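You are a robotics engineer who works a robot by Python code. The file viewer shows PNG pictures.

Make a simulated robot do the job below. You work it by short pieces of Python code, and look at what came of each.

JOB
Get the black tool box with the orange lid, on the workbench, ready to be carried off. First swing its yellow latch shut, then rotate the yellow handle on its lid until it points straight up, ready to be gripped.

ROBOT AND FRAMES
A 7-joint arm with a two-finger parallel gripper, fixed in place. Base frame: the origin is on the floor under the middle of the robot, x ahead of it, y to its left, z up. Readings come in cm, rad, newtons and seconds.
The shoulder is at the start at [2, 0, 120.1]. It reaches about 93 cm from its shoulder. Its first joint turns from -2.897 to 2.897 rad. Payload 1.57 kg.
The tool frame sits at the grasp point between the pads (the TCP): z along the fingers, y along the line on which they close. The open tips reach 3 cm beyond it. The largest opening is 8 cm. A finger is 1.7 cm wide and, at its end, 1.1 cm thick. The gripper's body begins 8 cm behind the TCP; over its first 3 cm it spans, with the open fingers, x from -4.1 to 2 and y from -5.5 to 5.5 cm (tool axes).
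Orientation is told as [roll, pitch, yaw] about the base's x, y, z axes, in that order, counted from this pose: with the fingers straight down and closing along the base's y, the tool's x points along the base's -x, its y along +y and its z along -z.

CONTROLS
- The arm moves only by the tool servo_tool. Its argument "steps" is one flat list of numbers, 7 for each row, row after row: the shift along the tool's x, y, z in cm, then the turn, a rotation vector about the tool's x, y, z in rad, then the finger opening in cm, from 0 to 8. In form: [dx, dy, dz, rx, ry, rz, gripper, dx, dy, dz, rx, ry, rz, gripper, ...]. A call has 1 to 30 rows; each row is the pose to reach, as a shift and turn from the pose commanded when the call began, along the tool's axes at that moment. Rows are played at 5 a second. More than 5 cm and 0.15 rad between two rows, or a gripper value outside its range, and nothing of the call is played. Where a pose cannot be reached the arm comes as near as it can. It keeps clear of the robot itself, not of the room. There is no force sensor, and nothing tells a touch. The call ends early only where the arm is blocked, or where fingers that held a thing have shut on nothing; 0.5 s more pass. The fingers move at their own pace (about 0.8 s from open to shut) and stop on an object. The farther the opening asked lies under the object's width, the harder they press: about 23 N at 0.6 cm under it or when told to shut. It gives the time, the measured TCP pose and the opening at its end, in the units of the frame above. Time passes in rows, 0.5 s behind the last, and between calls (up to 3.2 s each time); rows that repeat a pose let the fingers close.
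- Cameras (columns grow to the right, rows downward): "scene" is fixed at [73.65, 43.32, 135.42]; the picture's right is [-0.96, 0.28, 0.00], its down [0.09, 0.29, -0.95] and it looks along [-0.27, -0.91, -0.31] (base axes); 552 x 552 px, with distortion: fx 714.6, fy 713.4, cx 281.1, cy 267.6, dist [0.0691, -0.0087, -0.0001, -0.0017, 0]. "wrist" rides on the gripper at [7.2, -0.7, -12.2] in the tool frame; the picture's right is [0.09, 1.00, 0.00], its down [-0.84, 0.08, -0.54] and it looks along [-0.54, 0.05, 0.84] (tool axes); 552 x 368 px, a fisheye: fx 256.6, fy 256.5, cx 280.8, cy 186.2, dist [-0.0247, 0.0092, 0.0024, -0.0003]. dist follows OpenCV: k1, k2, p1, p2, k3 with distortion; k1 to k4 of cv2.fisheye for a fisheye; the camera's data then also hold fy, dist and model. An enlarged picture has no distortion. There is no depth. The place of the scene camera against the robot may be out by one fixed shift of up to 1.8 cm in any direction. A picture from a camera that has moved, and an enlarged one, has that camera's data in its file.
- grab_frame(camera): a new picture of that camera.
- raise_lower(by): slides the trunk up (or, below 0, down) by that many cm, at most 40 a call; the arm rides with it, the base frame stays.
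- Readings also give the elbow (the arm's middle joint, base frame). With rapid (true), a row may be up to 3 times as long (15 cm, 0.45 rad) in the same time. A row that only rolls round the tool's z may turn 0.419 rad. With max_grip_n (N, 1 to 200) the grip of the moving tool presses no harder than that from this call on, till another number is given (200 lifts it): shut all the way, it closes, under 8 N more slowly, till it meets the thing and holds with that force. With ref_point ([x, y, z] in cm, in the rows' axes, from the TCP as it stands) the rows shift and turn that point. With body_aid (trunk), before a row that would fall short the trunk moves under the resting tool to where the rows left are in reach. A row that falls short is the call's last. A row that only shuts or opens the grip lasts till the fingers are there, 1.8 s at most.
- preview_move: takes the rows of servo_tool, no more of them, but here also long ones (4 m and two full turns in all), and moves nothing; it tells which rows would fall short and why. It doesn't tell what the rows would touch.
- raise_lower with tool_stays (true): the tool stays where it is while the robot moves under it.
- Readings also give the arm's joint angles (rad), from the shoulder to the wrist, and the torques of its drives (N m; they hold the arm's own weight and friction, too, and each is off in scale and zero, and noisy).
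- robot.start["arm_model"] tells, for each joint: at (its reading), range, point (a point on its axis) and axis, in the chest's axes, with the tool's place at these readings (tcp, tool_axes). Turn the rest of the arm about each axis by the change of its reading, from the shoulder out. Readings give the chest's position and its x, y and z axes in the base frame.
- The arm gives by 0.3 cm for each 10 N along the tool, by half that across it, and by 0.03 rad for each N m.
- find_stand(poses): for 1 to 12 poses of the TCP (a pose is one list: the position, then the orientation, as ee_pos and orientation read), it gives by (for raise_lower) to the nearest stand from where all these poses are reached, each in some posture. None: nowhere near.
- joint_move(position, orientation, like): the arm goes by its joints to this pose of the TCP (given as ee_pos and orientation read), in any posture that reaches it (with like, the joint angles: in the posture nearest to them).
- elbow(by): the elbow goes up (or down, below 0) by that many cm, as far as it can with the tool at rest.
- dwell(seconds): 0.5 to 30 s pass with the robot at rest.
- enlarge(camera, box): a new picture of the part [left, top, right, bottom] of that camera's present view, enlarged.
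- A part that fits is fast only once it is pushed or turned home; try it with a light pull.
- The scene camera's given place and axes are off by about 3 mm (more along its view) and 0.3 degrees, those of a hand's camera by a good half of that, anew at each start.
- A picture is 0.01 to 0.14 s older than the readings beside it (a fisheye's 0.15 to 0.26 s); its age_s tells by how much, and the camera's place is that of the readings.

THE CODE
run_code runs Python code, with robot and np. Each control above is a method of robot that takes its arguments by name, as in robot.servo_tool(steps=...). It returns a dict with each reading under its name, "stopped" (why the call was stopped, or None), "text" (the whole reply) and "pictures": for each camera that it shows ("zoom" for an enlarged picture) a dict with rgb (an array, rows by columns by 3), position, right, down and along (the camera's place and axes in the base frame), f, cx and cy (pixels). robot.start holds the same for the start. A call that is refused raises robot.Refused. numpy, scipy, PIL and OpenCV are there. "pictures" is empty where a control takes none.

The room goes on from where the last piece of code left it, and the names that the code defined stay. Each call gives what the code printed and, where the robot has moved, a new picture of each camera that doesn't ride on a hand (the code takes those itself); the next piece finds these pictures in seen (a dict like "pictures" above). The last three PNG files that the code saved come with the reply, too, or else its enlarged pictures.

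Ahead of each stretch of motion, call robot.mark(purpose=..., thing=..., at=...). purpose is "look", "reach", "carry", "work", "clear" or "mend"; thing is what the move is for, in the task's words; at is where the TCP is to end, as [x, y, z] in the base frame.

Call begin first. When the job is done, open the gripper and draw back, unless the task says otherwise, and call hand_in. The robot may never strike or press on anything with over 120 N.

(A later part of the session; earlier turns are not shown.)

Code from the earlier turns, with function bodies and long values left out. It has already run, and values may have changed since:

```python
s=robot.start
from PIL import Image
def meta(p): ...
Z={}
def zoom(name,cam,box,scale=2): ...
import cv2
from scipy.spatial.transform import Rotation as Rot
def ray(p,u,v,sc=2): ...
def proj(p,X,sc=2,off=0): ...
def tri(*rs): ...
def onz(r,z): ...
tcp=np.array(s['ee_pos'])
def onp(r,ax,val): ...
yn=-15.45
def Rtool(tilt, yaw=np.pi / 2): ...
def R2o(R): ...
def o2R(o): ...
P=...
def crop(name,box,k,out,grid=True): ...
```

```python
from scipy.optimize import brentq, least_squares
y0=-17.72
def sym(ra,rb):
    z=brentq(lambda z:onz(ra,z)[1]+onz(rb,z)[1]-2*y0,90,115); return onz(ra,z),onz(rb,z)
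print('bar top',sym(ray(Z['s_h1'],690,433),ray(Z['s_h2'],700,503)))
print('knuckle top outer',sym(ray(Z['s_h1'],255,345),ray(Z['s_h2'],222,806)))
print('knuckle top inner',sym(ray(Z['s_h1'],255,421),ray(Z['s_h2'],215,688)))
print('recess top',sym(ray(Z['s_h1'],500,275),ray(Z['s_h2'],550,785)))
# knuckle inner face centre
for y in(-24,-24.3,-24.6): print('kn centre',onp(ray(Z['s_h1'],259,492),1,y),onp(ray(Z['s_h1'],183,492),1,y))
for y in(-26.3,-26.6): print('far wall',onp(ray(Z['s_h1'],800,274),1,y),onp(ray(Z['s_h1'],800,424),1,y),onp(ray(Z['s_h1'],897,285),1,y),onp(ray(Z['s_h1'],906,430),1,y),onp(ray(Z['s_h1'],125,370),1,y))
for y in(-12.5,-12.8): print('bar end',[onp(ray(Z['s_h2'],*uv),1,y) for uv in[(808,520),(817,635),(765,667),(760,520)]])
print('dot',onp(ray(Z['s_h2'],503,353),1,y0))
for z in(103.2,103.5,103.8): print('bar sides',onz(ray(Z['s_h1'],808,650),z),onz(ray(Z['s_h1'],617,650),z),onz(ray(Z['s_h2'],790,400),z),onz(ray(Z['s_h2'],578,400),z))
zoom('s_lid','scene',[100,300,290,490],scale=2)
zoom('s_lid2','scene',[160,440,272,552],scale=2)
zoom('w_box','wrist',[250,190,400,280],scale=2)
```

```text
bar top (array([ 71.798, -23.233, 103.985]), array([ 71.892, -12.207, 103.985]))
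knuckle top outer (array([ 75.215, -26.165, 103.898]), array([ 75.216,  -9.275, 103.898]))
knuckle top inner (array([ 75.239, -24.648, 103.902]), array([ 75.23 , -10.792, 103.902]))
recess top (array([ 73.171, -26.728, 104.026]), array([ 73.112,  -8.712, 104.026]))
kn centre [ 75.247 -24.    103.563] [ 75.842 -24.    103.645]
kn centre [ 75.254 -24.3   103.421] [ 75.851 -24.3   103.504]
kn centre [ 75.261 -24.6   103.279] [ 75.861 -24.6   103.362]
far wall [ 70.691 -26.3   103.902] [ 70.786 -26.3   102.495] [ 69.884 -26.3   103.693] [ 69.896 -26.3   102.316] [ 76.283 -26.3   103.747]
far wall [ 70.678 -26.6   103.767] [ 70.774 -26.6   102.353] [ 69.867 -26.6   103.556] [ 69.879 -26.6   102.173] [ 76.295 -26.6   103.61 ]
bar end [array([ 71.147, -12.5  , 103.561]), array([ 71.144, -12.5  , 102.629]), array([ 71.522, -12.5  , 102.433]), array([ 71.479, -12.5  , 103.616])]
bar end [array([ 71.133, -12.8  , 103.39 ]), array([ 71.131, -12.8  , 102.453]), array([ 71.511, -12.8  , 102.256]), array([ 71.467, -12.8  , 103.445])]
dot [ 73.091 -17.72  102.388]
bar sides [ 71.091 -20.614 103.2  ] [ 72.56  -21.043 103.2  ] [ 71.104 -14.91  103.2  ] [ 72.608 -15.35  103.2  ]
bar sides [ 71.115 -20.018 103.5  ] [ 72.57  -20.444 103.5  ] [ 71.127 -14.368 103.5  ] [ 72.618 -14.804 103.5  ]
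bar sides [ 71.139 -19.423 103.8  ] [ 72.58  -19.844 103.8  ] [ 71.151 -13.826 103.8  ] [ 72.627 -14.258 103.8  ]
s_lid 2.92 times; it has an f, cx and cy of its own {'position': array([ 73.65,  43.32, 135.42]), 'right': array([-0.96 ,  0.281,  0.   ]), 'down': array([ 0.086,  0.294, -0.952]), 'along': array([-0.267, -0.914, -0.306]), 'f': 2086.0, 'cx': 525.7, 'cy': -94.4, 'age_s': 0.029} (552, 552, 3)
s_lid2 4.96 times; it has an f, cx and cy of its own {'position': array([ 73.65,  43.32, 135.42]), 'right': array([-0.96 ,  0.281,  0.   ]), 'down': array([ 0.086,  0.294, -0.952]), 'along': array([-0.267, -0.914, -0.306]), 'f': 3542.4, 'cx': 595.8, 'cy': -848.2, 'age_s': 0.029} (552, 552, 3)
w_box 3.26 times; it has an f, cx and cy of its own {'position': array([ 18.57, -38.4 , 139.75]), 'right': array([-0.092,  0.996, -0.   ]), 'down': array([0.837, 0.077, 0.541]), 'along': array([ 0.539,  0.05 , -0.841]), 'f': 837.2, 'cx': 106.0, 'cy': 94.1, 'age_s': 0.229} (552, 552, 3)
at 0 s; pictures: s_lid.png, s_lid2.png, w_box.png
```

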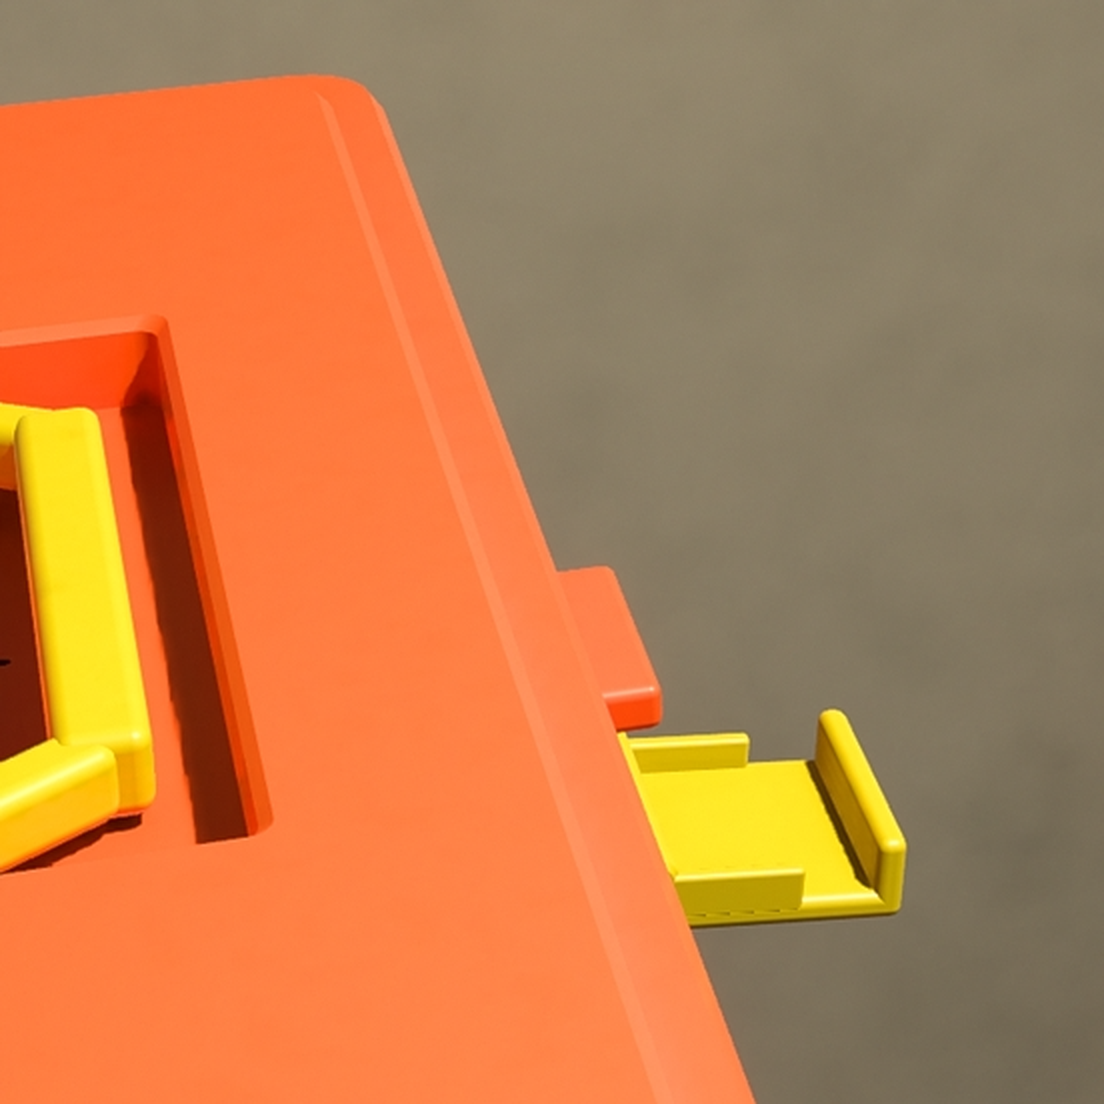

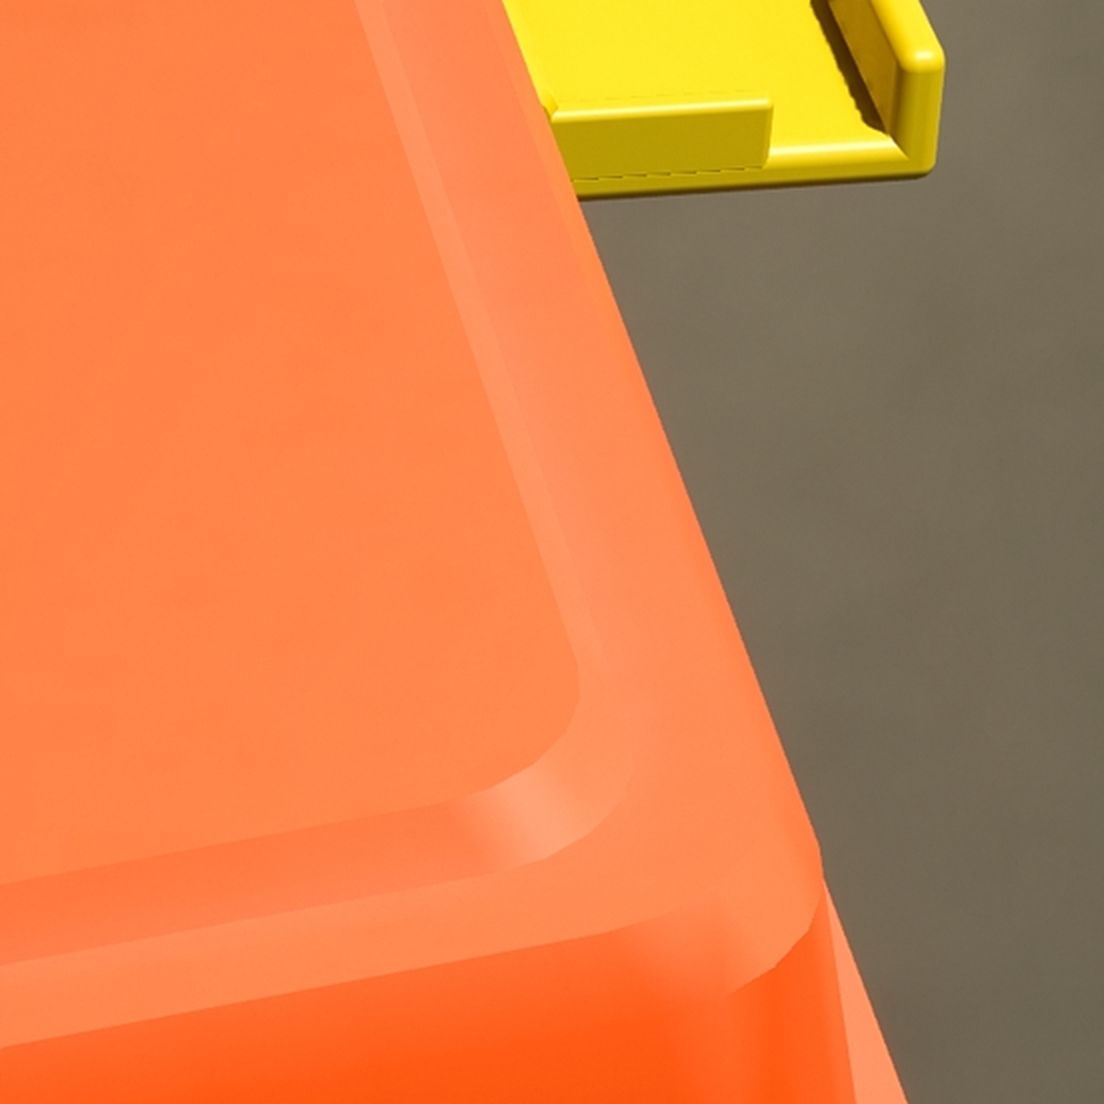

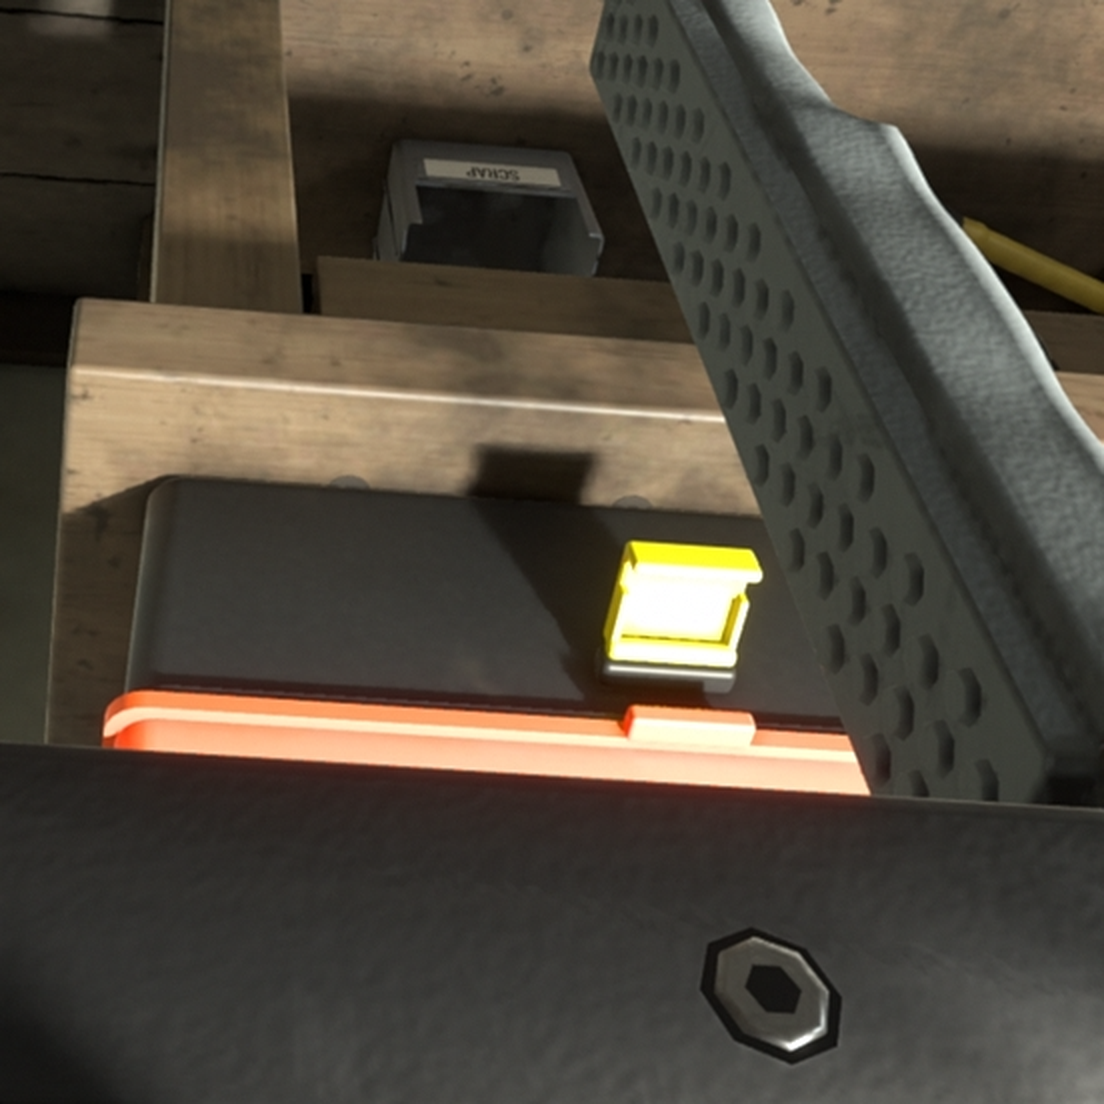

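```python
from scipy.spatial.transform import Slerp
pc=np.array(s['ee_pos'],float); Rc=o2R(s['orientation'])
def rows(poses):
    out=[]
    for p,R,g in poses:
        out+=list(Rc.T@(np.array(p)-pc))+list(Rot.from_matrix(Rc.T@R).as_rotvec())+[g]
    return [float(x) for x in out]
def chk(poses):
    P=[(pc,Rc,0)]+list(poses)
    return len(poses),max(np.linalg.norm(np.array(a[0])-b[0]) for a,b in zip(P,P[1:])),max(Rot.from_matrix(a[1].T@b[1]).magnitude() for a,b in zip(P,P[1:]))
LOG=[]
def play(poses,**k):
    global pc,Rc,last
    r=robot.servo_tool(steps=rows(poses),**k); last=r
    pc=np.array(poses[-1][0],float); Rc=poses[-1][1]
    print(r['text']); print('cmd',pc,R2o(Rc),'err',np.array(r['ee_pos'])-pc,'stopped',r['stopped'])
    LOG.append(r); return r
def ease(n):
    u=np.arange(1,n+1)/n; return (1-np.cos(np.pi*u))/2
def line(p0,R0,g0,p1,R1,g1,n):
    sl=Slerp([0,1],Rot.from_matrix([R0,R1]))
    return [(np.array(p0)+(np.array(p1)-p0)*u,sl(min(u,1)).as_matrix(),float(g0+(g1-g0)*u)) for u in ease(n)]
RL=Rtool(np.radians(55))
p1=np.array([56.6,-17.7,96.6])-3*RL[:,2]
path=line(pc,Rc,8,p1,RL,0,20)
path=[(p,R,float(max(0,8-0.8*(i+1)))) for i,(p,R,g) in enumerate(path)]
print(chk(path)); print(robot.preview_move(steps=rows(path))['text'])
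```

```text
(20, np.float64(3.5517143102485007), 0.139603658963789)
every row is in reach
at 0 s; pictures: scene
```

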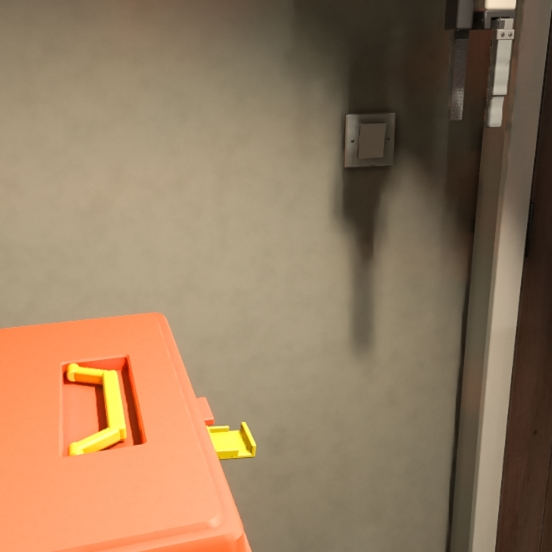

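```python
p1=np.array([56.2,-17.7,96.9])-3*RL[:,2]
path=line(pc,Rc,8,p1,RL,0,20)
path=[(p,R,0.0) for i,(p,R,g) in enumerate(path)]
robot.mark(purpose='reach',thing='yellow latch',at=[float(x) for x in p1])
play(path)
T1=(np.array(last['ee_pos']),o2R(last['orientation']),last['width'])
def wrist(name):
    p=robot.grab_frame(camera='wrist')['pictures']['wrist']; Z[name]=p
    Image.fromarray(p['rgb']).resize((1104,736),Image.LANCZOS).save(name+'.png'); return p
wrist('w1')
zoom('s_f1','scene',[235,385,345,495])
```

```text
t: 4.4
ee_pos: [53.67, -17.68, 98.54]
orientation: [-0.959, 0.001, 1.574]
width: 0.01
joint angles: [1.243, 1.051, 0.885, 2.173, -0.01, -0.546, -2.532]
joint torques: [0.37, -14.42, 4.98, -1.18, -0.31, -0.6, -0.02]
elbow: [15.2, -29.81, 135.98]
joints allow a turn about the tool's z of: [6.283, -3.142]
trunk travel left (down, up): [-38.1, 9.9]
chest position: [-0.03, -0.01, 120.06]
chest axes: [[1.0, 0.0, 0.0], [0.0, 1.0, 0.0], [0.0, 0.0, 1.0]]
cmd [ 53.743 -17.7    98.621] [-0.96  -0.     1.571] err [-0.073  0.02  -0.081] stopped None
s_f1 5.03 times; it has an f, cx and cy of its own {'position': array([ 73.65,  43.32, 135.42]), 'right': array([-0.96 ,  0.281,  0.   ]), 'down': array([ 0.086,  0.294, -0.952]), 'along': array([-0.267, -0.914, -0.306]), 'f': 3593.1, 'cx': 231.0, 'cy': -587.9, 'age_s': 0.037} (552, 552, 3)
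at 4 s; pictures: scene, w1.png, s_f1.png
```

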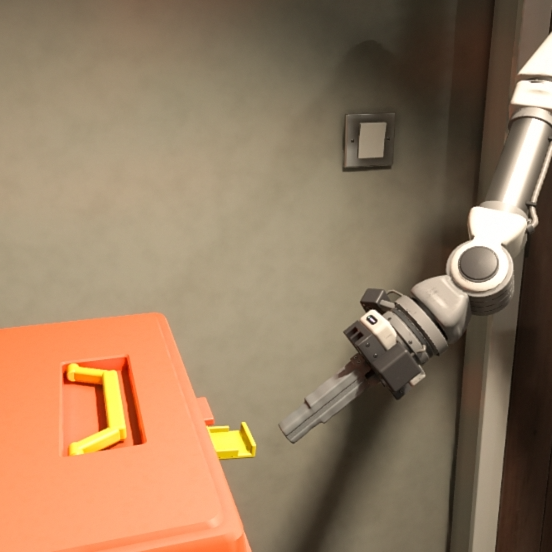

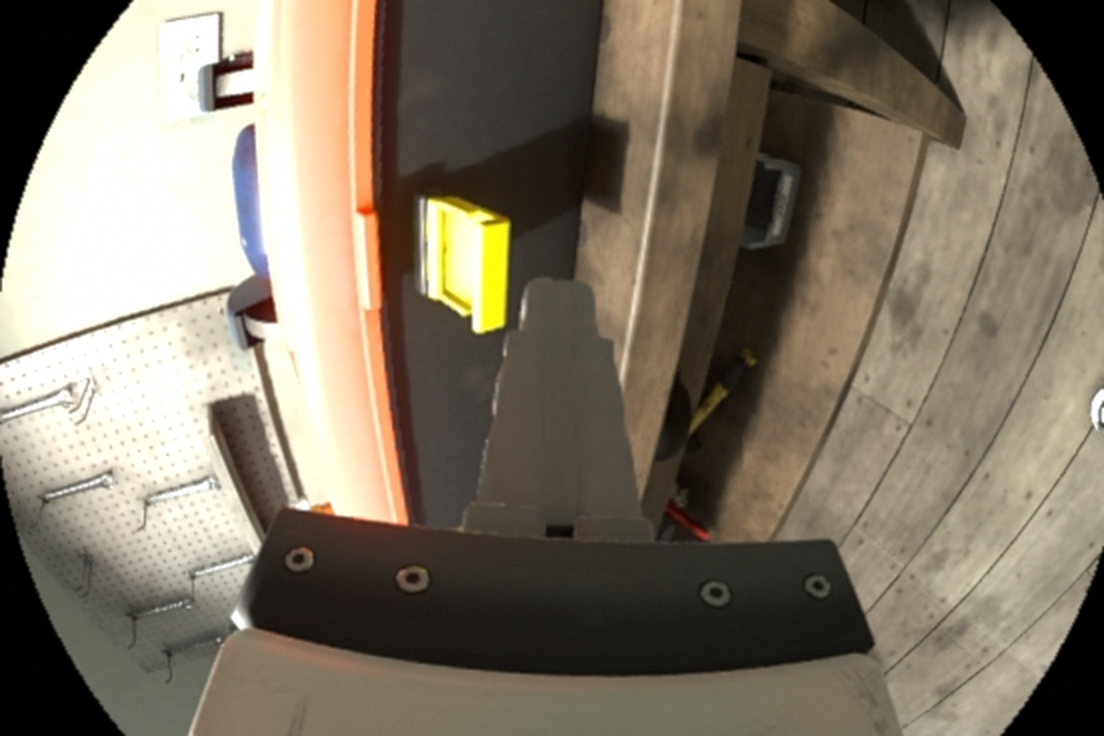

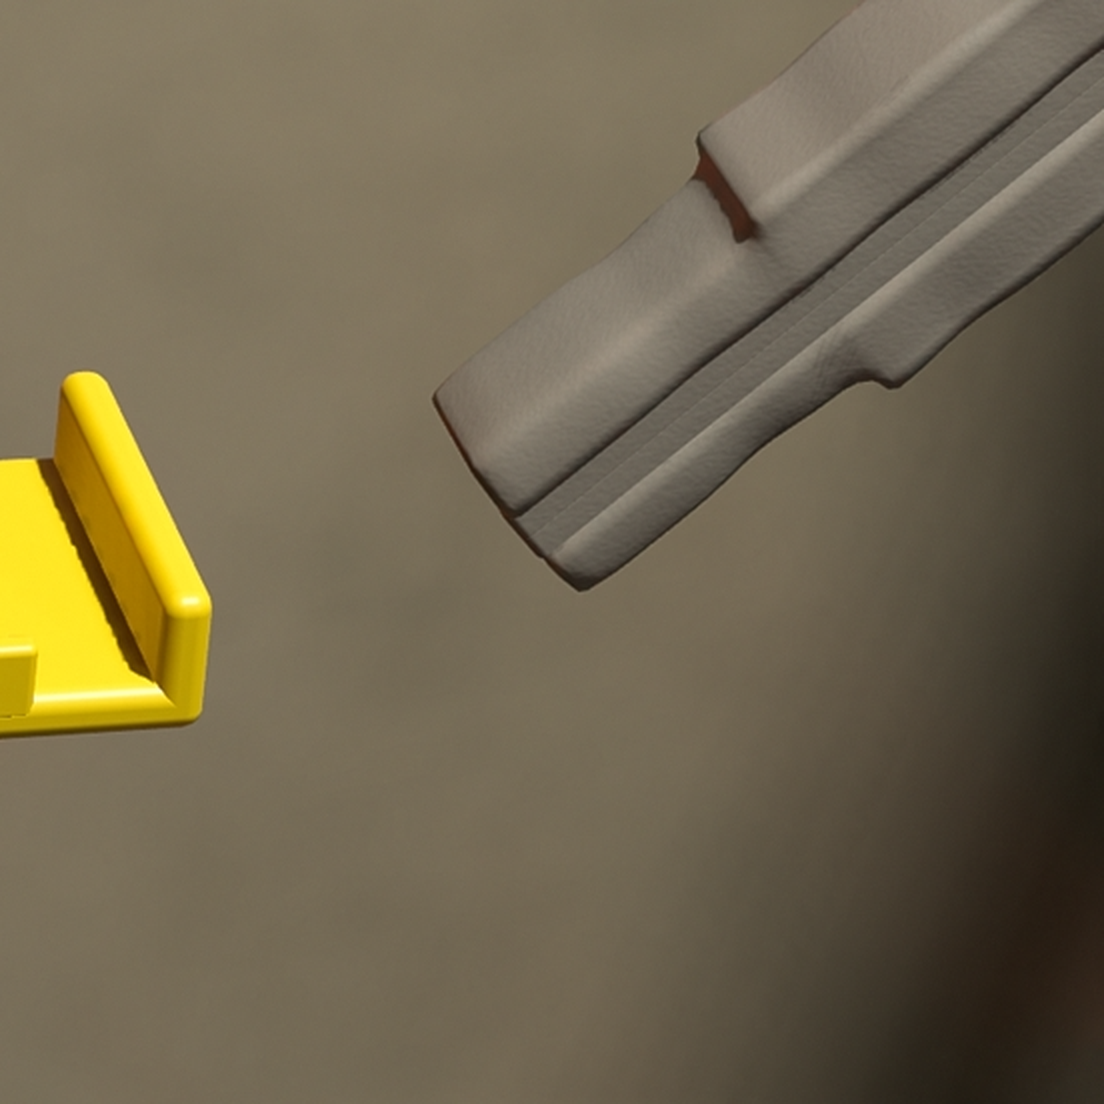

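```python
zoom('w_l1','wrist',[170,85,265,180])
zoom('w_f1','wrist',[235,120,325,210])
p,R,_=T1
for n,q in dict(c_near=(-.85,0,3),up_far=(.85,-1.1,3),up_near=(-.85,-1.1,3),lo_near=(-.85,1.1,3),c_far=(.85,0,3),lo_far=(.85,1.1,3)).items():
    X=p+R@q; print(n,X,proj(Z['s_f1'],X),proj(Z['w_f1'],X))
```

```text
w_l1 4.99 times; it has an f, cx and cy of its own {'position': array([ 44.2 , -25.07, 106.12]), 'right': array([-0.571, -0.093, -0.816]), 'down': array([-0.489,  0.837,  0.247]), 'along': array([ 0.659,  0.54 , -0.523]), 'f': 1279.4, 'cx': 631.0, 'cy': 579.8, 'age_s': 0.237} (552, 552, 3)
w_f1 5.92 times; it has an f, cx and cy of its own {'position': array([ 44.2 , -25.07, 106.12]), 'right': array([-0.571, -0.093, -0.816]), 'down': array([-0.489,  0.837,  0.247]), 'along': array([ 0.659,  0.54 , -0.523]), 'f': 1518.9, 'cx': 280.9, 'cy': 407.4, 'age_s': 0.237} (552, 552, 3)
c_near [ 56.123 -16.824  96.816] [457.843 592.197] [563.536 598.322]
up_far [ 56.76  -18.521  97.718] [350.192 436.273] [387.306 302.638]
up_near [ 56.755 -16.821  97.717] [396.525 522.146] [369.261 582.661]
lo_near [ 55.491 -16.827  95.916] [518.399 661.376] [756.609 613.886]
c_far [ 56.129 -18.524  96.818] [410.491 505.36 ] [592.45  320.099]
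lo_far [ 55.497 -18.527  95.917] [470.056 573.607] [796.252 337.446]
at 4 s; pictures: w_l1.png, w_f1.png
```

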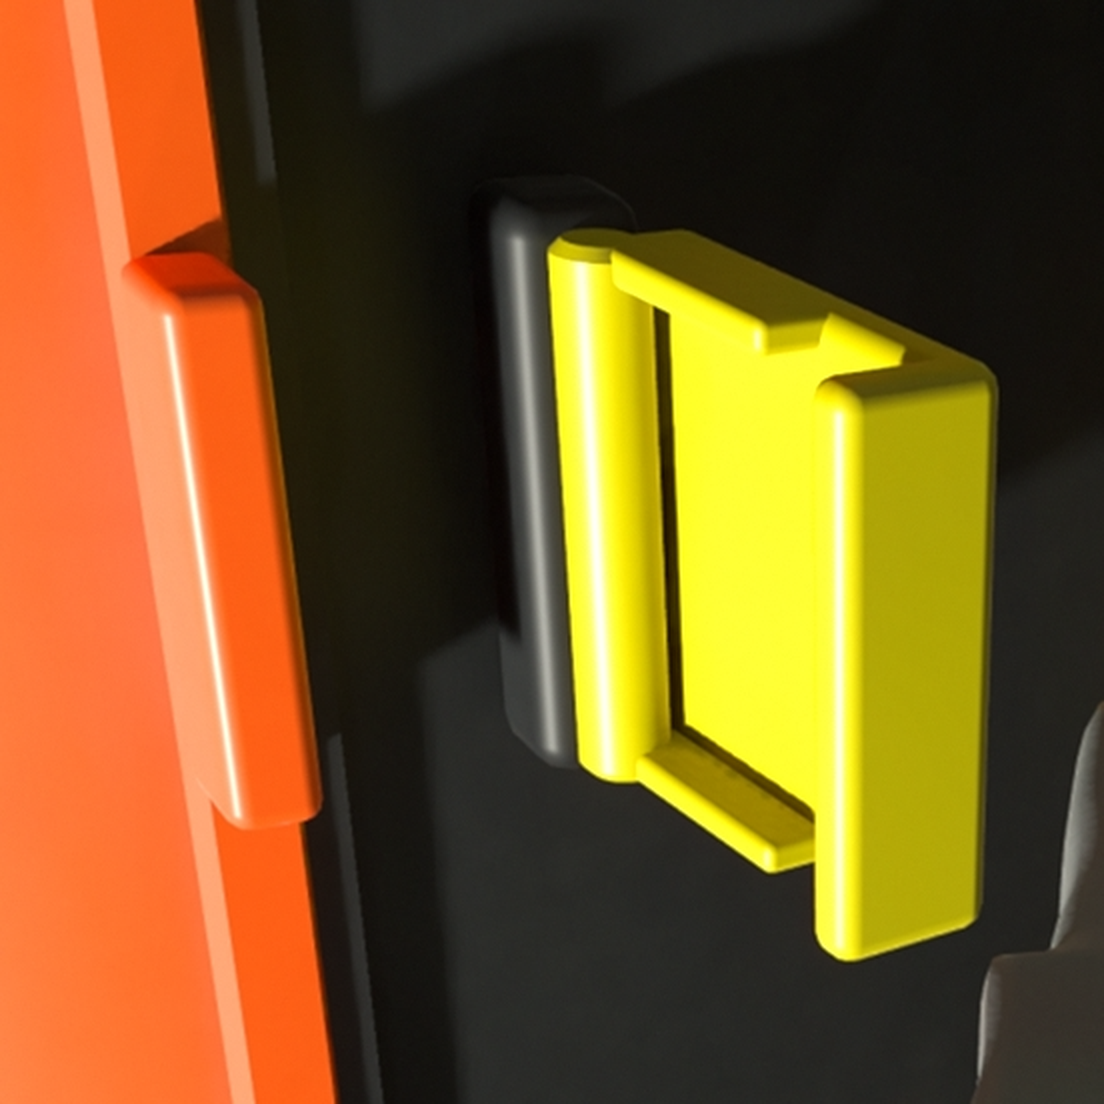

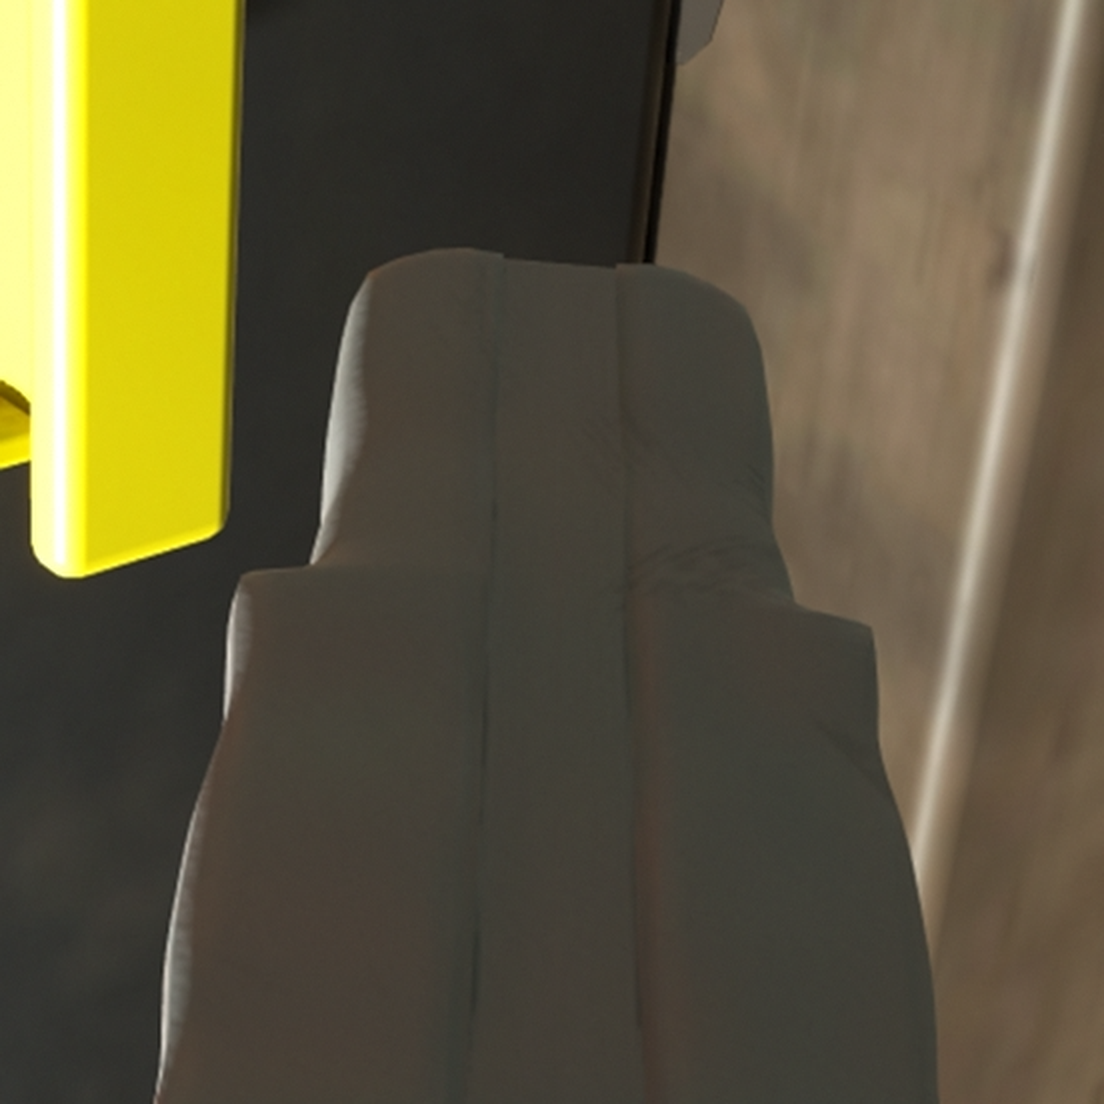

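```python
T0=(np.array(s['ee_pos']),o2R(s['orientation']),8.0)
POSE={'w_latch':T0,'w_sw':T0,'w_box':T0,'w_l1':T1,'w_f1':T1,'s_fing':T0,'s_f1':T1}
def cam(name,c):
    p=dict(meta(Z[name]))
    if name[0]=='s': d=c[0:3]; Q=Rot.from_rotvec(c[3:6]).as_matrix()
    else:
        R=POSE[name][1]; d=R@c[6:9]; Q=Rot.from_rotvec(R@c[9:12]).as_matrix()
    p['position']=p['position']+d
    for k in('right','down','along'): p[k]=Q@p[k]
    return p
PT={'A':[('s_latch',757,527),('w_latch',428,482),('w_l1',840,398)],
'B':[('s_latch',885,790),('w_latch',621,493),('w_l1',842,937)],
'C':[('w_latch',418,447),('w_l1',975,385)],
'D':[('s_latch',875,903),('w_latch',610,460),('w_l1',958,905)],
'E':[('s_latch',288,228),('w_l1',180,288),('w_latch',427,716)],
'F':[('s_latch',386,475),('w_l1',243,808),('w_latch',609,726)],
'G':[('s_latch',575,562),('w_l1',765,340),('w_latch',410,519)],
'H':[('s_latch',692,832),('w_l1',772,860),('w_latch',602,535)],
'S1':[('s_sw',331,549),('w_sw',476,1000)],'S2':[('s_sw',761,531),('w_sw',390,857)]}
# finger points: (pic,u,v,sx,y)
FP=[('s_fing',266,975,1,-4),('s_fing',358,972,-1,-4),('s_fing',551,1034,1,4),('s_f1',531,542,-1,0),('w_f1',561,263,1,0),('w_box',590,72,-1,4)]
def bundle():
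    names=list(PT); X0=[tri(*[ray(Z[n],u,v) for n,u,v in PT[k]])[0] for k in names]
    def f(x):
        c=x[:14]; X=x[14:].reshape(-1,3); r=[]
        r+=list(c[0:3]/1.0)+list(c[3:6]/0.004)+list(c[6:9]/0.17)+list(c[9:12]/0.003)+[(c[12]-.85)/.05,(c[13]-3)/.05]
        for k,P in zip(names,X):
            for n,u,v in PT[k]: r+=list((proj(cam(n,c),P)-[u,v])/4)
        for n,u,v,sx,y in FP:
            p,R,_=POSE[n]; r+=list((proj(cam(n,c),p+R@[sx*c[12],y,c[13]])-[u,v])/4)
        return np.array(r)
    o=least_squares(f,np.r_[np.zeros(12),.85,3,np.ravel(X0)],x_scale='jac')
    sd=np.sqrt(np.diag(np.linalg.inv(o.jac.T@o.jac)))
    print('c',o.x[:14],'\nsd',sd[:14],'cost',o.cost); print(np.round(o.fun,1))
    for i,k in enumerate(names): print(k,o.x[14+3*i:17+3*i],sd[14+3*i:17+3*i])
    return o.x[:14],dict(zip(names,o.x[14:].reshape(-1,3)))
C,XP=bundle()
print('hinge end',onp(ray(cam('w_l1',C),592,243),1,XP['A'][1]-0.15))
```

```text
c [-0.013  1.058 -0.236 -0.007 -0.012  0.007 -0.263  0.123 -0.321  0.
  0.    -0.006  0.609  2.969] 
sd [0.216 0.184 0.29  0.003 0.002 0.003 0.043 0.032 0.087 0.002 0.002 0.002
 0.019 0.046] cost 641.2694780875106
[ -0.    1.1  -0.2  -1.7  -3.1   1.6  -1.5   0.7  -1.9   0.    0.   -1.9
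  -4.8  -0.6  -0.4  -0.3   0.3  -1.2  -0.    0.1  -0.6  -0.4   0.3  -1.3
   0.1   0.3   0.    0.    0.   -0.    0.1   0.3  -0.7  -1.2  -0.7   0.1
   0.8   1.   -0.5  -0.1  -1.1   1.4   0.4  -0.    0.6  -0.6   0.9   1.9
   1.2   1.3  -0.9  -0.9   0.4   0.8   0.6   0.6  -0.8  -0.6   0.2  -0.2
  -0.2  -0.3   0.5  -1.1  -0.5  -0.5   0.9  -1.7  15.1   0.7 -25.1   2.2
  11.5  -0.4  -3.6  -4.1   0.5   7.6   1.8 -10.9]
A [ 60.067 -19.273  97.84 ] [0.06  0.038 0.044]
B [ 60.006 -14.986  97.801] [0.06  0.044 0.044]
C [ 60.467 -19.141  96.517] [0.307 0.112 0.191]
D [ 60.088 -15.011  96.735] [0.06  0.044 0.044]
E [ 63.906 -19.244 101.257] [0.063 0.045 0.046]
F [ 63.883 -15.078 101.251] [0.063 0.05  0.047]
G [ 61.596 -19.273  97.708] [0.062 0.04  0.045]
H [ 61.568 -14.956  97.683] [0.061 0.045 0.044]
S1 [ 31.159 -63.661 119.617] [0.098 0.202 0.115]
S2 [ 24.941 -63.678 119.557] [0.095 0.2   0.121]
hinge end [ 63.791 -19.423  98.11 ]
at 4 s; pictures: none, as the robot has not moved
```

```python
FP=[('s_fing',266,975,-1,-4),('s_fing',358,972,1,-4),('s_fing',551,1034,-1,4),('s_f1',531,542,-1,0),('w_f1',561,263,1,0),('w_box',590,72,-1,4)]
C,XP=bundle()
print('hinge end',onp(ray(cam('w_l1',C),592,243),1,XP['A'][1]-0.15))
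```

```text
c [ 0.899 -0.153 -0.726 -0.002  0.002 -0.002 -0.202  0.164 -0.023 -0.002
 -0.001 -0.001  0.895  3.005] 
sd [0.211 0.182 0.283 0.003 0.002 0.003 0.043 0.031 0.087 0.002 0.002 0.002
 0.019 0.046] cost 21.23456178266396
[ 0.9 -0.2 -0.7 -0.4  0.6 -0.5 -1.2  1.  -0.1 -0.6 -0.5 -0.4  0.9  0.1
 -0.8 -0.7  0.4 -1.1  0.3  0.3 -0.7 -0.4  0.  -1.1  0.2  0.4  0.1  0.
  0.  -0.  -0.1  0.1 -0.9 -1.1 -0.5  0.3  0.4  0.2  0.   0.2 -1.   1.1
  0.2 -0.3  0.8 -0.3  0.7  1.8  0.7  0.7 -0.5 -0.7  0.6  0.7  0.4  0.5
 -0.6 -0.4  0.1 -0.2 -0.1 -0.1  0.1 -0.3 -0.1 -0.1  0.2 -0.3  0.4  0.
  2.6  0.  -2.6 -0.3 -0.2  0.1 -0.2  1.1  0.6 -1.7]
A [ 60.075 -19.382  97.727] [0.06  0.038 0.044]
B [ 60.045 -15.135  97.704] [0.059 0.044 0.043]
C [ 60.417 -19.272  96.462] [0.309 0.113 0.192]
D [ 60.113 -15.158  96.652] [0.059 0.043 0.044]
E [ 63.926 -19.357 101.079] [0.062 0.045 0.046]
F [ 63.937 -15.219 101.092] [0.062 0.05  0.046]
G [ 61.59  -19.38   97.587] [0.061 0.04  0.044]
H [ 61.592 -15.102  97.579] [0.061 0.045 0.044]
S1 [ 31.175 -63.773 119.308] [0.098 0.201 0.115]
S2 [ 24.984 -63.731 119.331] [0.095 0.197 0.12 ]
hinge end [ 63.797 -19.532  97.98 ]
at 4 s; pictures: none, as the robot has not moved
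```

```python
y0=-17.27
sl=cam('s_latch',C); yn=-15.0
for n,uv in dict(hto=(910,778),hti=(860,785),hbo=(898,922),pb=(465,953),pt=(700,897),ribt=(700,828),rib0=(440,845)).items(): print(n,onp(ray(sl,*uv),1,yn))
for n,uv in dict(ct=(407,465),cb=(407,535),cin=(287,478),cinb=(316,550)).items(): print(n,onp(ray(sl,*uv),1,-15.1))
wl=cam('w_l1',C)
for n,uv in dict(hc=(592,243),htop=(550,248),plate0=(690,233),plate1=(995,372),catch_t=(170,280),catch_b=(260,293),rim_t=(128,260),rim_b=(222,218)).items(): print(n,onp(ray(wl,*uv),1,-19.47))
print('hinge cyl', onp(ray(wl,550,260),1,-19.35), onp(ray(wl,580,760),1,-15.2))
```

```text
hto [ 59.854 -15.     97.844]
hti [ 60.264 -15.     97.851]
hbo [ 59.965 -15.     96.553]
pb [ 63.475 -15.     96.898]
pt [ 61.578 -15.     97.067]
ribt [ 61.567 -15.     97.688]
rib0 [ 63.649 -15.     97.899]
ct [ 63.802 -15.1   101.213]
cb [ 63.818 -15.1   100.607]
cin [ 64.737 -15.1   101.249]
cinb [ 64.531 -15.1   100.591]
hc [ 64.024 -19.47   97.887]
htop [ 63.958 -19.47   98.261]
plate0 [ 64.138 -19.47   97.002]
plate1 [ 60.061 -19.47   96.509]
catch_t [ 63.749 -19.47  101.186]
catch_b [ 63.273 -19.47  100.699]
rim_t [ 64.335 -19.47  101.316]
rim_b [ 65.359 -19.47  100.345]
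hinge cyl [ 64.062 -19.35   98.226] [ 63.772 -15.2    98.314]
at 4 s; pictures: none, as the robot has not moved
```

```python
HL=np.array([64.0,97.8]); e=0.85; L=4.13
dirL=RL[[0,2],2]
def Kpos(a):
    a=np.radians(a); u=np.array([-np.cos(a),np.sin(a)]); n=np.array([np.sin(a),np.cos(a)])
    return HL+L*u-e*n+1.0*dirL if a<np.radians(35) else HL+(L-1.0)*u-e*n
def poseK(K,y=y0): return (np.array([K[0],y,K[1]])-RL@[0,-1.0,3.0],RL,0.0)
path=[poseK([57.15,97.35],-17.65),poseK([58.1,96.6],-17.52),poseK([59.2,95.85],-17.38),poseK([60.2,95.5],-17.29),poseK([60.7,95.7])]
path+=[poseK(Kpos(a)) for a in(-2,7,16,25,34,43,52,61,69,76,82,87,90.5,92)]
print(chk(path),Kpos(-5.7),Kpos(92)); pv=robot.preview_move(steps=rows(path))['text']; print(pv)
if 'every row' in pv:
    robot.mark(purpose='work',thing='yellow latch',at=[float(x) for x in path[-1][0]])
    play(path)
    T2=(np.array(last['ee_pos']),o2R(last['orientation']),last['width'])
    zoom('s_l2','scene',[170,365,262,457]); zoom('w_l2','wrist',[215,95,355,215]); POSE['w_l2']=T2
```

```text
(19, np.float64(1.3386933928275), 2.383818429015329e-16) [60.794 95.97 ] [ 63.26  100.958]
every row is in reach
t: 8.3
ee_pos: [60.02, -17.21, 101.79]
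orientation: [-0.96, 0.001, 1.574]
width: 0.01
joint angles: [1.094, 0.983, 0.869, 2.0, 0.133, -0.424, -2.525]
joint torques: [0.01, -17.17, 5.29, -3.76, -0.26, -1.03, 0.01]
elbow: [18.97, -26.55, 137.98]
joints allow a turn about the tool's z of: [6.283, -3.316]
trunk travel left (down, up): [-38.1, 9.9]
chest position: [-0.12, 0.02, 120.12]
chest axes: [[1.0, 0.0, 0.0002], [0.0, 1.0, 0.0], [-0.0002, 0.0, 1.0]]
cmd [ 60.229 -17.27  101.859] [-0.96   0.     1.571] err [-0.209  0.06  -0.069] stopped None
s_l2 6.02 times; it has an f, cx and cy of its own {'position': array([ 73.65,  43.32, 135.42]), 'right': array([-0.96 ,  0.281,  0.   ]), 'down': array([ 0.086,  0.294, -0.952]), 'along': array([-0.267, -0.914, -0.306]), 'f': 4300.1, 'cx': 666.0, 'cy': -584.5, 'age_s': 0.036} (552, 552, 3)
w_l2 3.65 times; it has an f, cx and cy of its own {'position': array([ 50.43, -24.61, 109.37]), 'right': array([-0.573, -0.093, -0.814]), 'down': array([-0.489,  0.836,  0.249]), 'along': array([ 0.657,  0.541, -0.524]), 'f': 937.7, 'cx': 258.4, 'cy': 401.8, 'age_s': 0.236} (552, 552, 3)
at 8 s; pictures: scene, s_l2.png, w_l2.png
```

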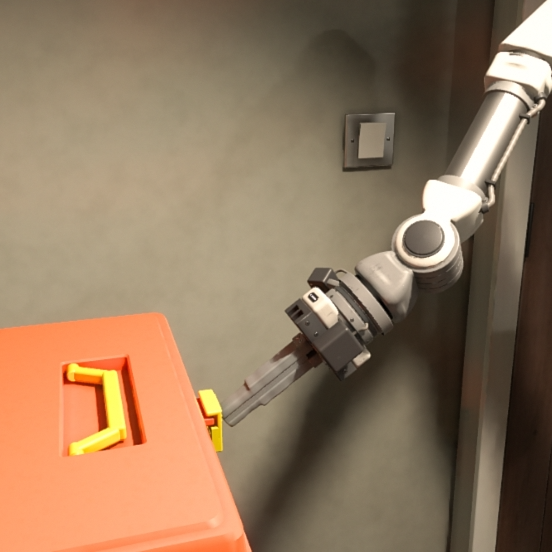

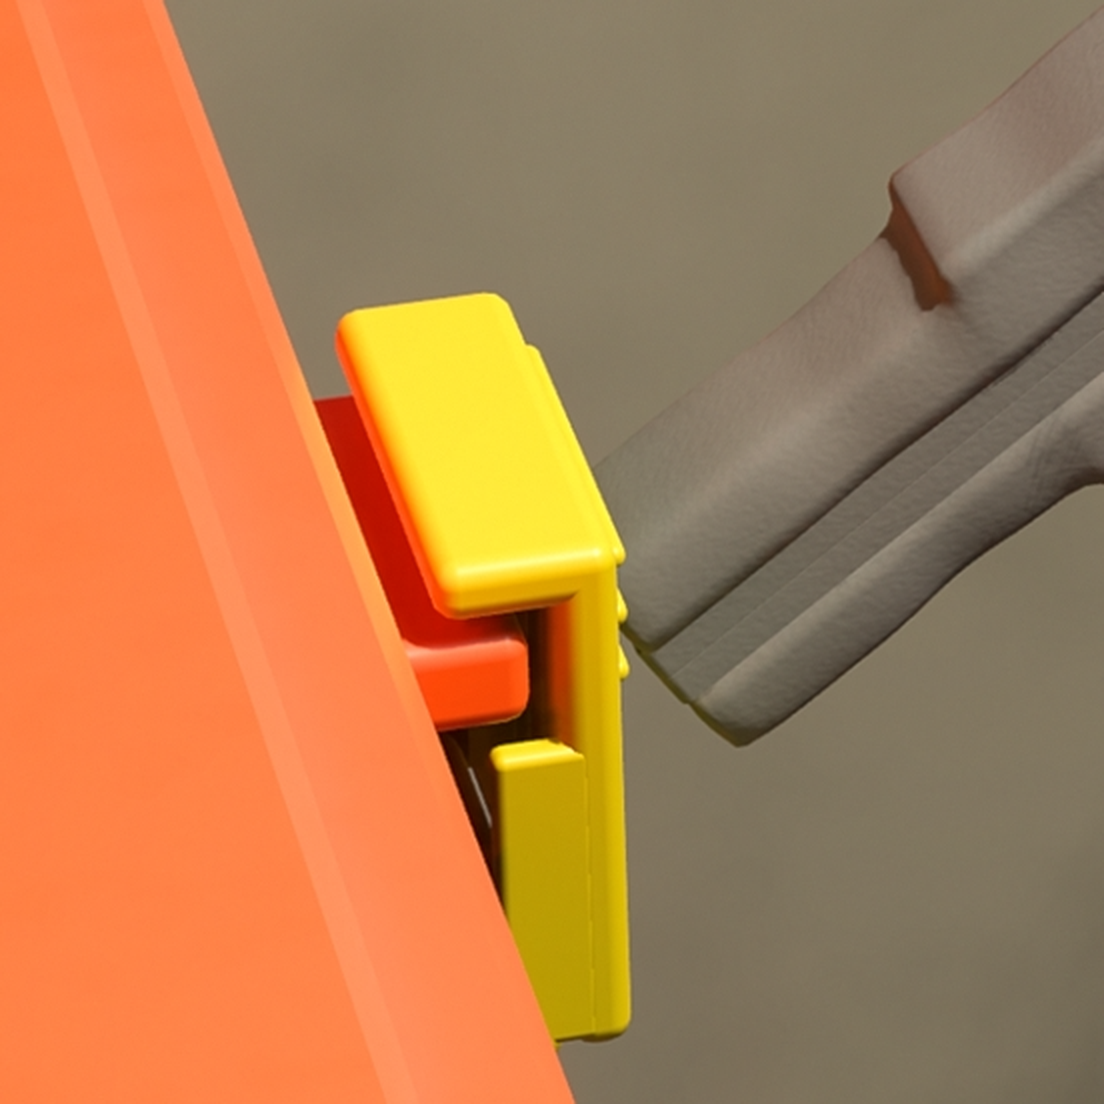

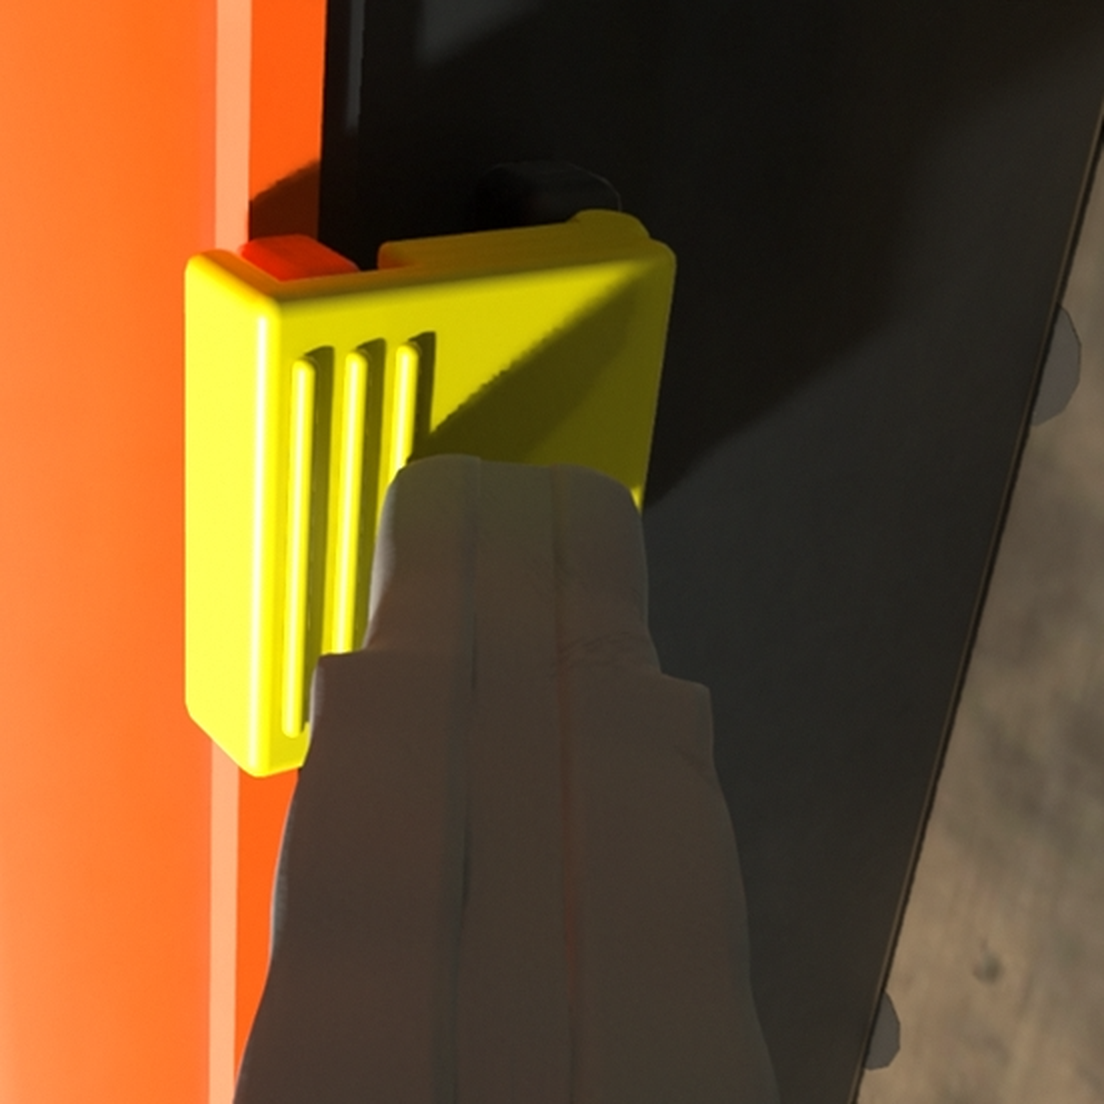

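```python
def yellow(name):
    a=Z[name]['rgb'].astype(float); return (a[...,1]>0.68*a[...,0])&(a[...,2]<0.5*a[...,1])&(a[...,0]>90)
def latch_angle(name,v0,v1):
    c=cam(name,C); a=Z[name]['rgb'].astype(float); sc=a[...,1]-a[...,2]; P=[]
    for v in range(v0,v1,4):
        u=np.where(yellow(name)[v])[0].max()
        seg=sc[v,u-4:u+6]; hi,lo=seg[:2].mean(),seg[-2:].mean()
        ue=u-4.5+np.clip((seg-lo)/(hi-lo),0,1).sum()
        P.append(onp(ray(c,ue,v,1),1,-15.15))
    P=np.array(P); k=np.polyfit(P[:,2],P[:,0],1); print(P[0],P[-1],'lean toward box deg',np.degrees(np.arctan(k[0])))
latch_angle('s_l2',345,505)
c=cam('s_l2',C)
print('catch',onp(ray(c,528,645),1,-15.1),onp(ray(c,528,714),1,-15.1))
print('hook',onp(ray(c,440,605),1,-15.05),onp(ray(c,615,560),1,-15.05))
# handle geometry with calibrated camera
h1,h2=cam('s_h1',C),cam('s_h2',C)
print('bar top',sym(ray(h1,690,433),ray(h2,700,503)))
print('knuckle top outer',sym(ray(h1,255,345),ray(h2,222,806)))
print('knuckle top inner',sym(ray(h1,255,421),ray(h2,215,688)))
print('recess top',sym(ray(h1,500,275),ray(h2,550,785)))
print('dot',onp(ray(h2,503,353),1,y0))
```

```text
[ 63.081 -15.15  100.667] [ 63.067 -15.15   97.902] lean toward box deg 0.3374511811654728
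catch [ 63.799 -15.1   101.206] [ 63.815 -15.1   100.608]
hook [ 64.481 -15.05  101.686] [ 63.11  -15.05  101.861]
bar top (array([ 72.508, -22.742, 103.701]), array([ 72.624, -11.798, 103.701]))
knuckle top outer (array([ 75.883, -25.651, 103.611]), array([ 75.916,  -8.889, 103.611]))
knuckle top inner (array([ 75.91 , -24.145, 103.615]), array([ 75.927, -10.395, 103.615]))
recess top (array([ 73.859, -26.21 , 103.741]), array([ 73.837,  -8.33 , 103.741]))
dot [ 73.794 -17.27  102.12 ]
at 8 s; pictures: none, as the robot has not moved
```

```python
am=s['arm_model']
def FK(q):
    T=np.eye(4); pts=[]
    for i in range(7):
        a=np.array(am['axis'][i]);a/=np.linalg.norm(a);p=np.array(am['point'][i])
        pts.append((T@np.r_[p,1])[:3])
        M=np.eye(4);M[:3,:3]=Rot.from_rotvec(a*(q[i]-am['at'][i])).as_matrix();M[:3,3]=p-M[:3,:3]@p;T=T@M
    return (T@np.r_[am['tcp'],1])[:3],np.array(pts)
for q4 in(0.035,.2,.3,.4,.5,.6,.7,.8,1.0):
    q=list(am['at']);q[3]=q4;_,P=FK(q);print(q4,round(np.linalg.norm(P[5]-P[1]),2))
def RH(t,lean=0): # t: lean toward +x; lean: fingers toward -y (turn about the closing line)
    return Rot.from_rotvec([0,-np.radians(t),0]).as_matrix()@Rot.from_rotvec([-np.radians(lean),0,0]).as_matrix()@Rtool(0)
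def poseE(E,R,g): return (np.array(E,float)-R@[0,g/2,3.0],R,g)
print(RH(10,20))
for y,lean in((-17.3,0),(-13.8,0),(-13.8,15)):
  for t in(6,8,10,12,14,16):
    ps=poseE([71.8,y,103.0],RH(t,lean),2.1); w=ps[0]-22.5*ps[1][:,2]
    up=(pc+[-1,0,8],Rc,0.)
    print(y,lean,t,round(np.linalg.norm(w-[2,0,120.1]),1),robot.preview_move(steps=rows([up,ps]))['text'].replace('\n',' | '))
```

```text
0.035 70.11
0.2 70.33
0.3 70.24
0.4 69.96
0.5 69.52
0.6 68.9
0.7 68.1
0.8 67.14
1.0 64.72
[[-0.059 -0.985  0.163]
 [-0.94   0.    -0.342]
 [ 0.337 -0.174 -0.925]]
-17.3 0 6 70.8 every row is in reach
-17.3 0 8 70.0 every row is in reach
-17.3 0 10 69.1 every row is in reach
-17.3 0 12 68.2 every row is in reach
-17.3 0 14 67.4 every row is in reach
-17.3 0 16 66.5 every row is in reach
-13.8 0 6 70.1 every row is in reach
-13.8 0 8 69.2 every row is in reach
-13.8 0 10 68.3 every row is in reach
-13.8 0 12 67.4 every row is in reach
-13.8 0 14 66.6 every row is in reach
-13.8 0 16 65.7 every row is in reach
-13.8 15 6 69.1 every row is in reach
-13.8 15 8 68.2 every row is in reach
-13.8 15 10 67.3 every row is in reach
-13.8 15 12 66.5 every row is in reach
-13.8 15 14 65.6 every row is in reach
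-13.8 15 16 64.8 every row is in reach
at 8 s; pictures: scene
```

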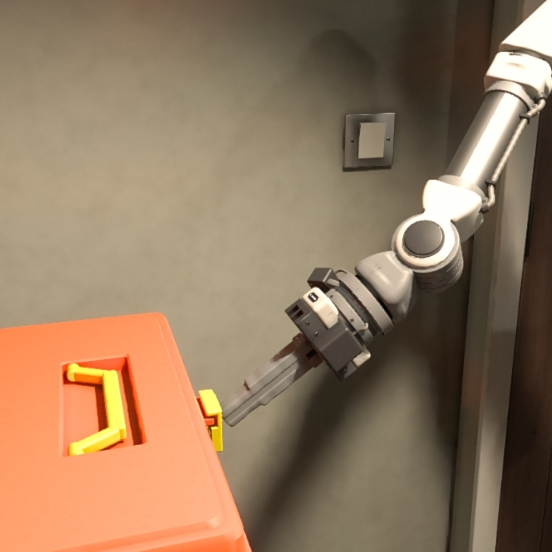

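```python
G=2.1; LEAN=18; YH=-14.4
R3=RH(8,LEAN); p3=poseE([71.75,YH,105.0],R3,G)[0]
M0=pc+3*Rc[:,2]; M3=p3+3*R3[:,2]
B=[M0,M0+[-4.5,0,6.0],M3+[-4.0,0,5.5],M3]
sl=Slerp([0,1],Rot.from_matrix([Rc,R3])); path=[]
for i,u in enumerate(ease(16)):
    M=(1-u)**3*B[0]+3*u*(1-u)**2*B[1]+3*u*u*(1-u)*B[2]+u**3*B[3]
    R=sl(min(1,u**1.3)).as_matrix(); g=G if i>=6 else 0.0
    path.append((M-3*R[:,2],R,g))
    pts=np.array([M+R@[a,b*(g/2+1.1),0] for a in(-.9,.9) for b in(-1,0,1)])
    def dist(x0,z1): return np.hypot(np.maximum(x0-pts[:,0],0),np.maximum(pts[:,2]-z1,0)).min()
    print(i,M,round(dist(63.0,101.95),2),round(dist(64.5,103.75),2),round(np.linalg.norm(M-25.5*R[:,2]-[2,0,120.1]),1))
print(chk(path),robot.preview_move(steps=rows(path))['text'])
```

```text
0 [ 62.561 -17.269 100.311] 0.0 1.31 43.6
1 [ 62.237 -17.258 100.817] 0.12 1.62 43.3
2 [ 61.857 -17.212 101.618] 0.72 1.98 43.0
3 [ 61.613 -17.103 102.652] 1.53 2.19 43.1
4 [ 61.686 -16.908 103.824] 2.25 2.24 43.6
5 [ 62.198 -16.619 105.017] 2.72 2.49 44.9
6 [ 63.177 -16.25  106.103] 3.02 2.61 47.0
7 [ 64.55  -15.835 106.955] 3.64 2.46 49.8
8 [ 66.167 -15.42  107.479] 4.29 2.49 53.1
9 [ 67.837 -15.051 107.629] 4.57 2.77 56.6
10 [ 69.383 -14.762 107.424] 4.5 2.7 59.9
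11 [ 70.676 -14.567 106.945] 4.15 2.35 62.9
12 [ 71.651 -14.458 106.328] 3.65 1.85 65.2
13 [ 72.306 -14.412 105.731] 3.13 1.33 67.0
14 [ 72.673 -14.401 105.302] 2.76 0.96 68.0
15 [ 72.79  -14.4   105.146] 2.62 0.82 68.3
(16, np.float64(2.0163608777981015), 0.09352259030335318) every row is in reach
at 8 s; pictures: scene
```

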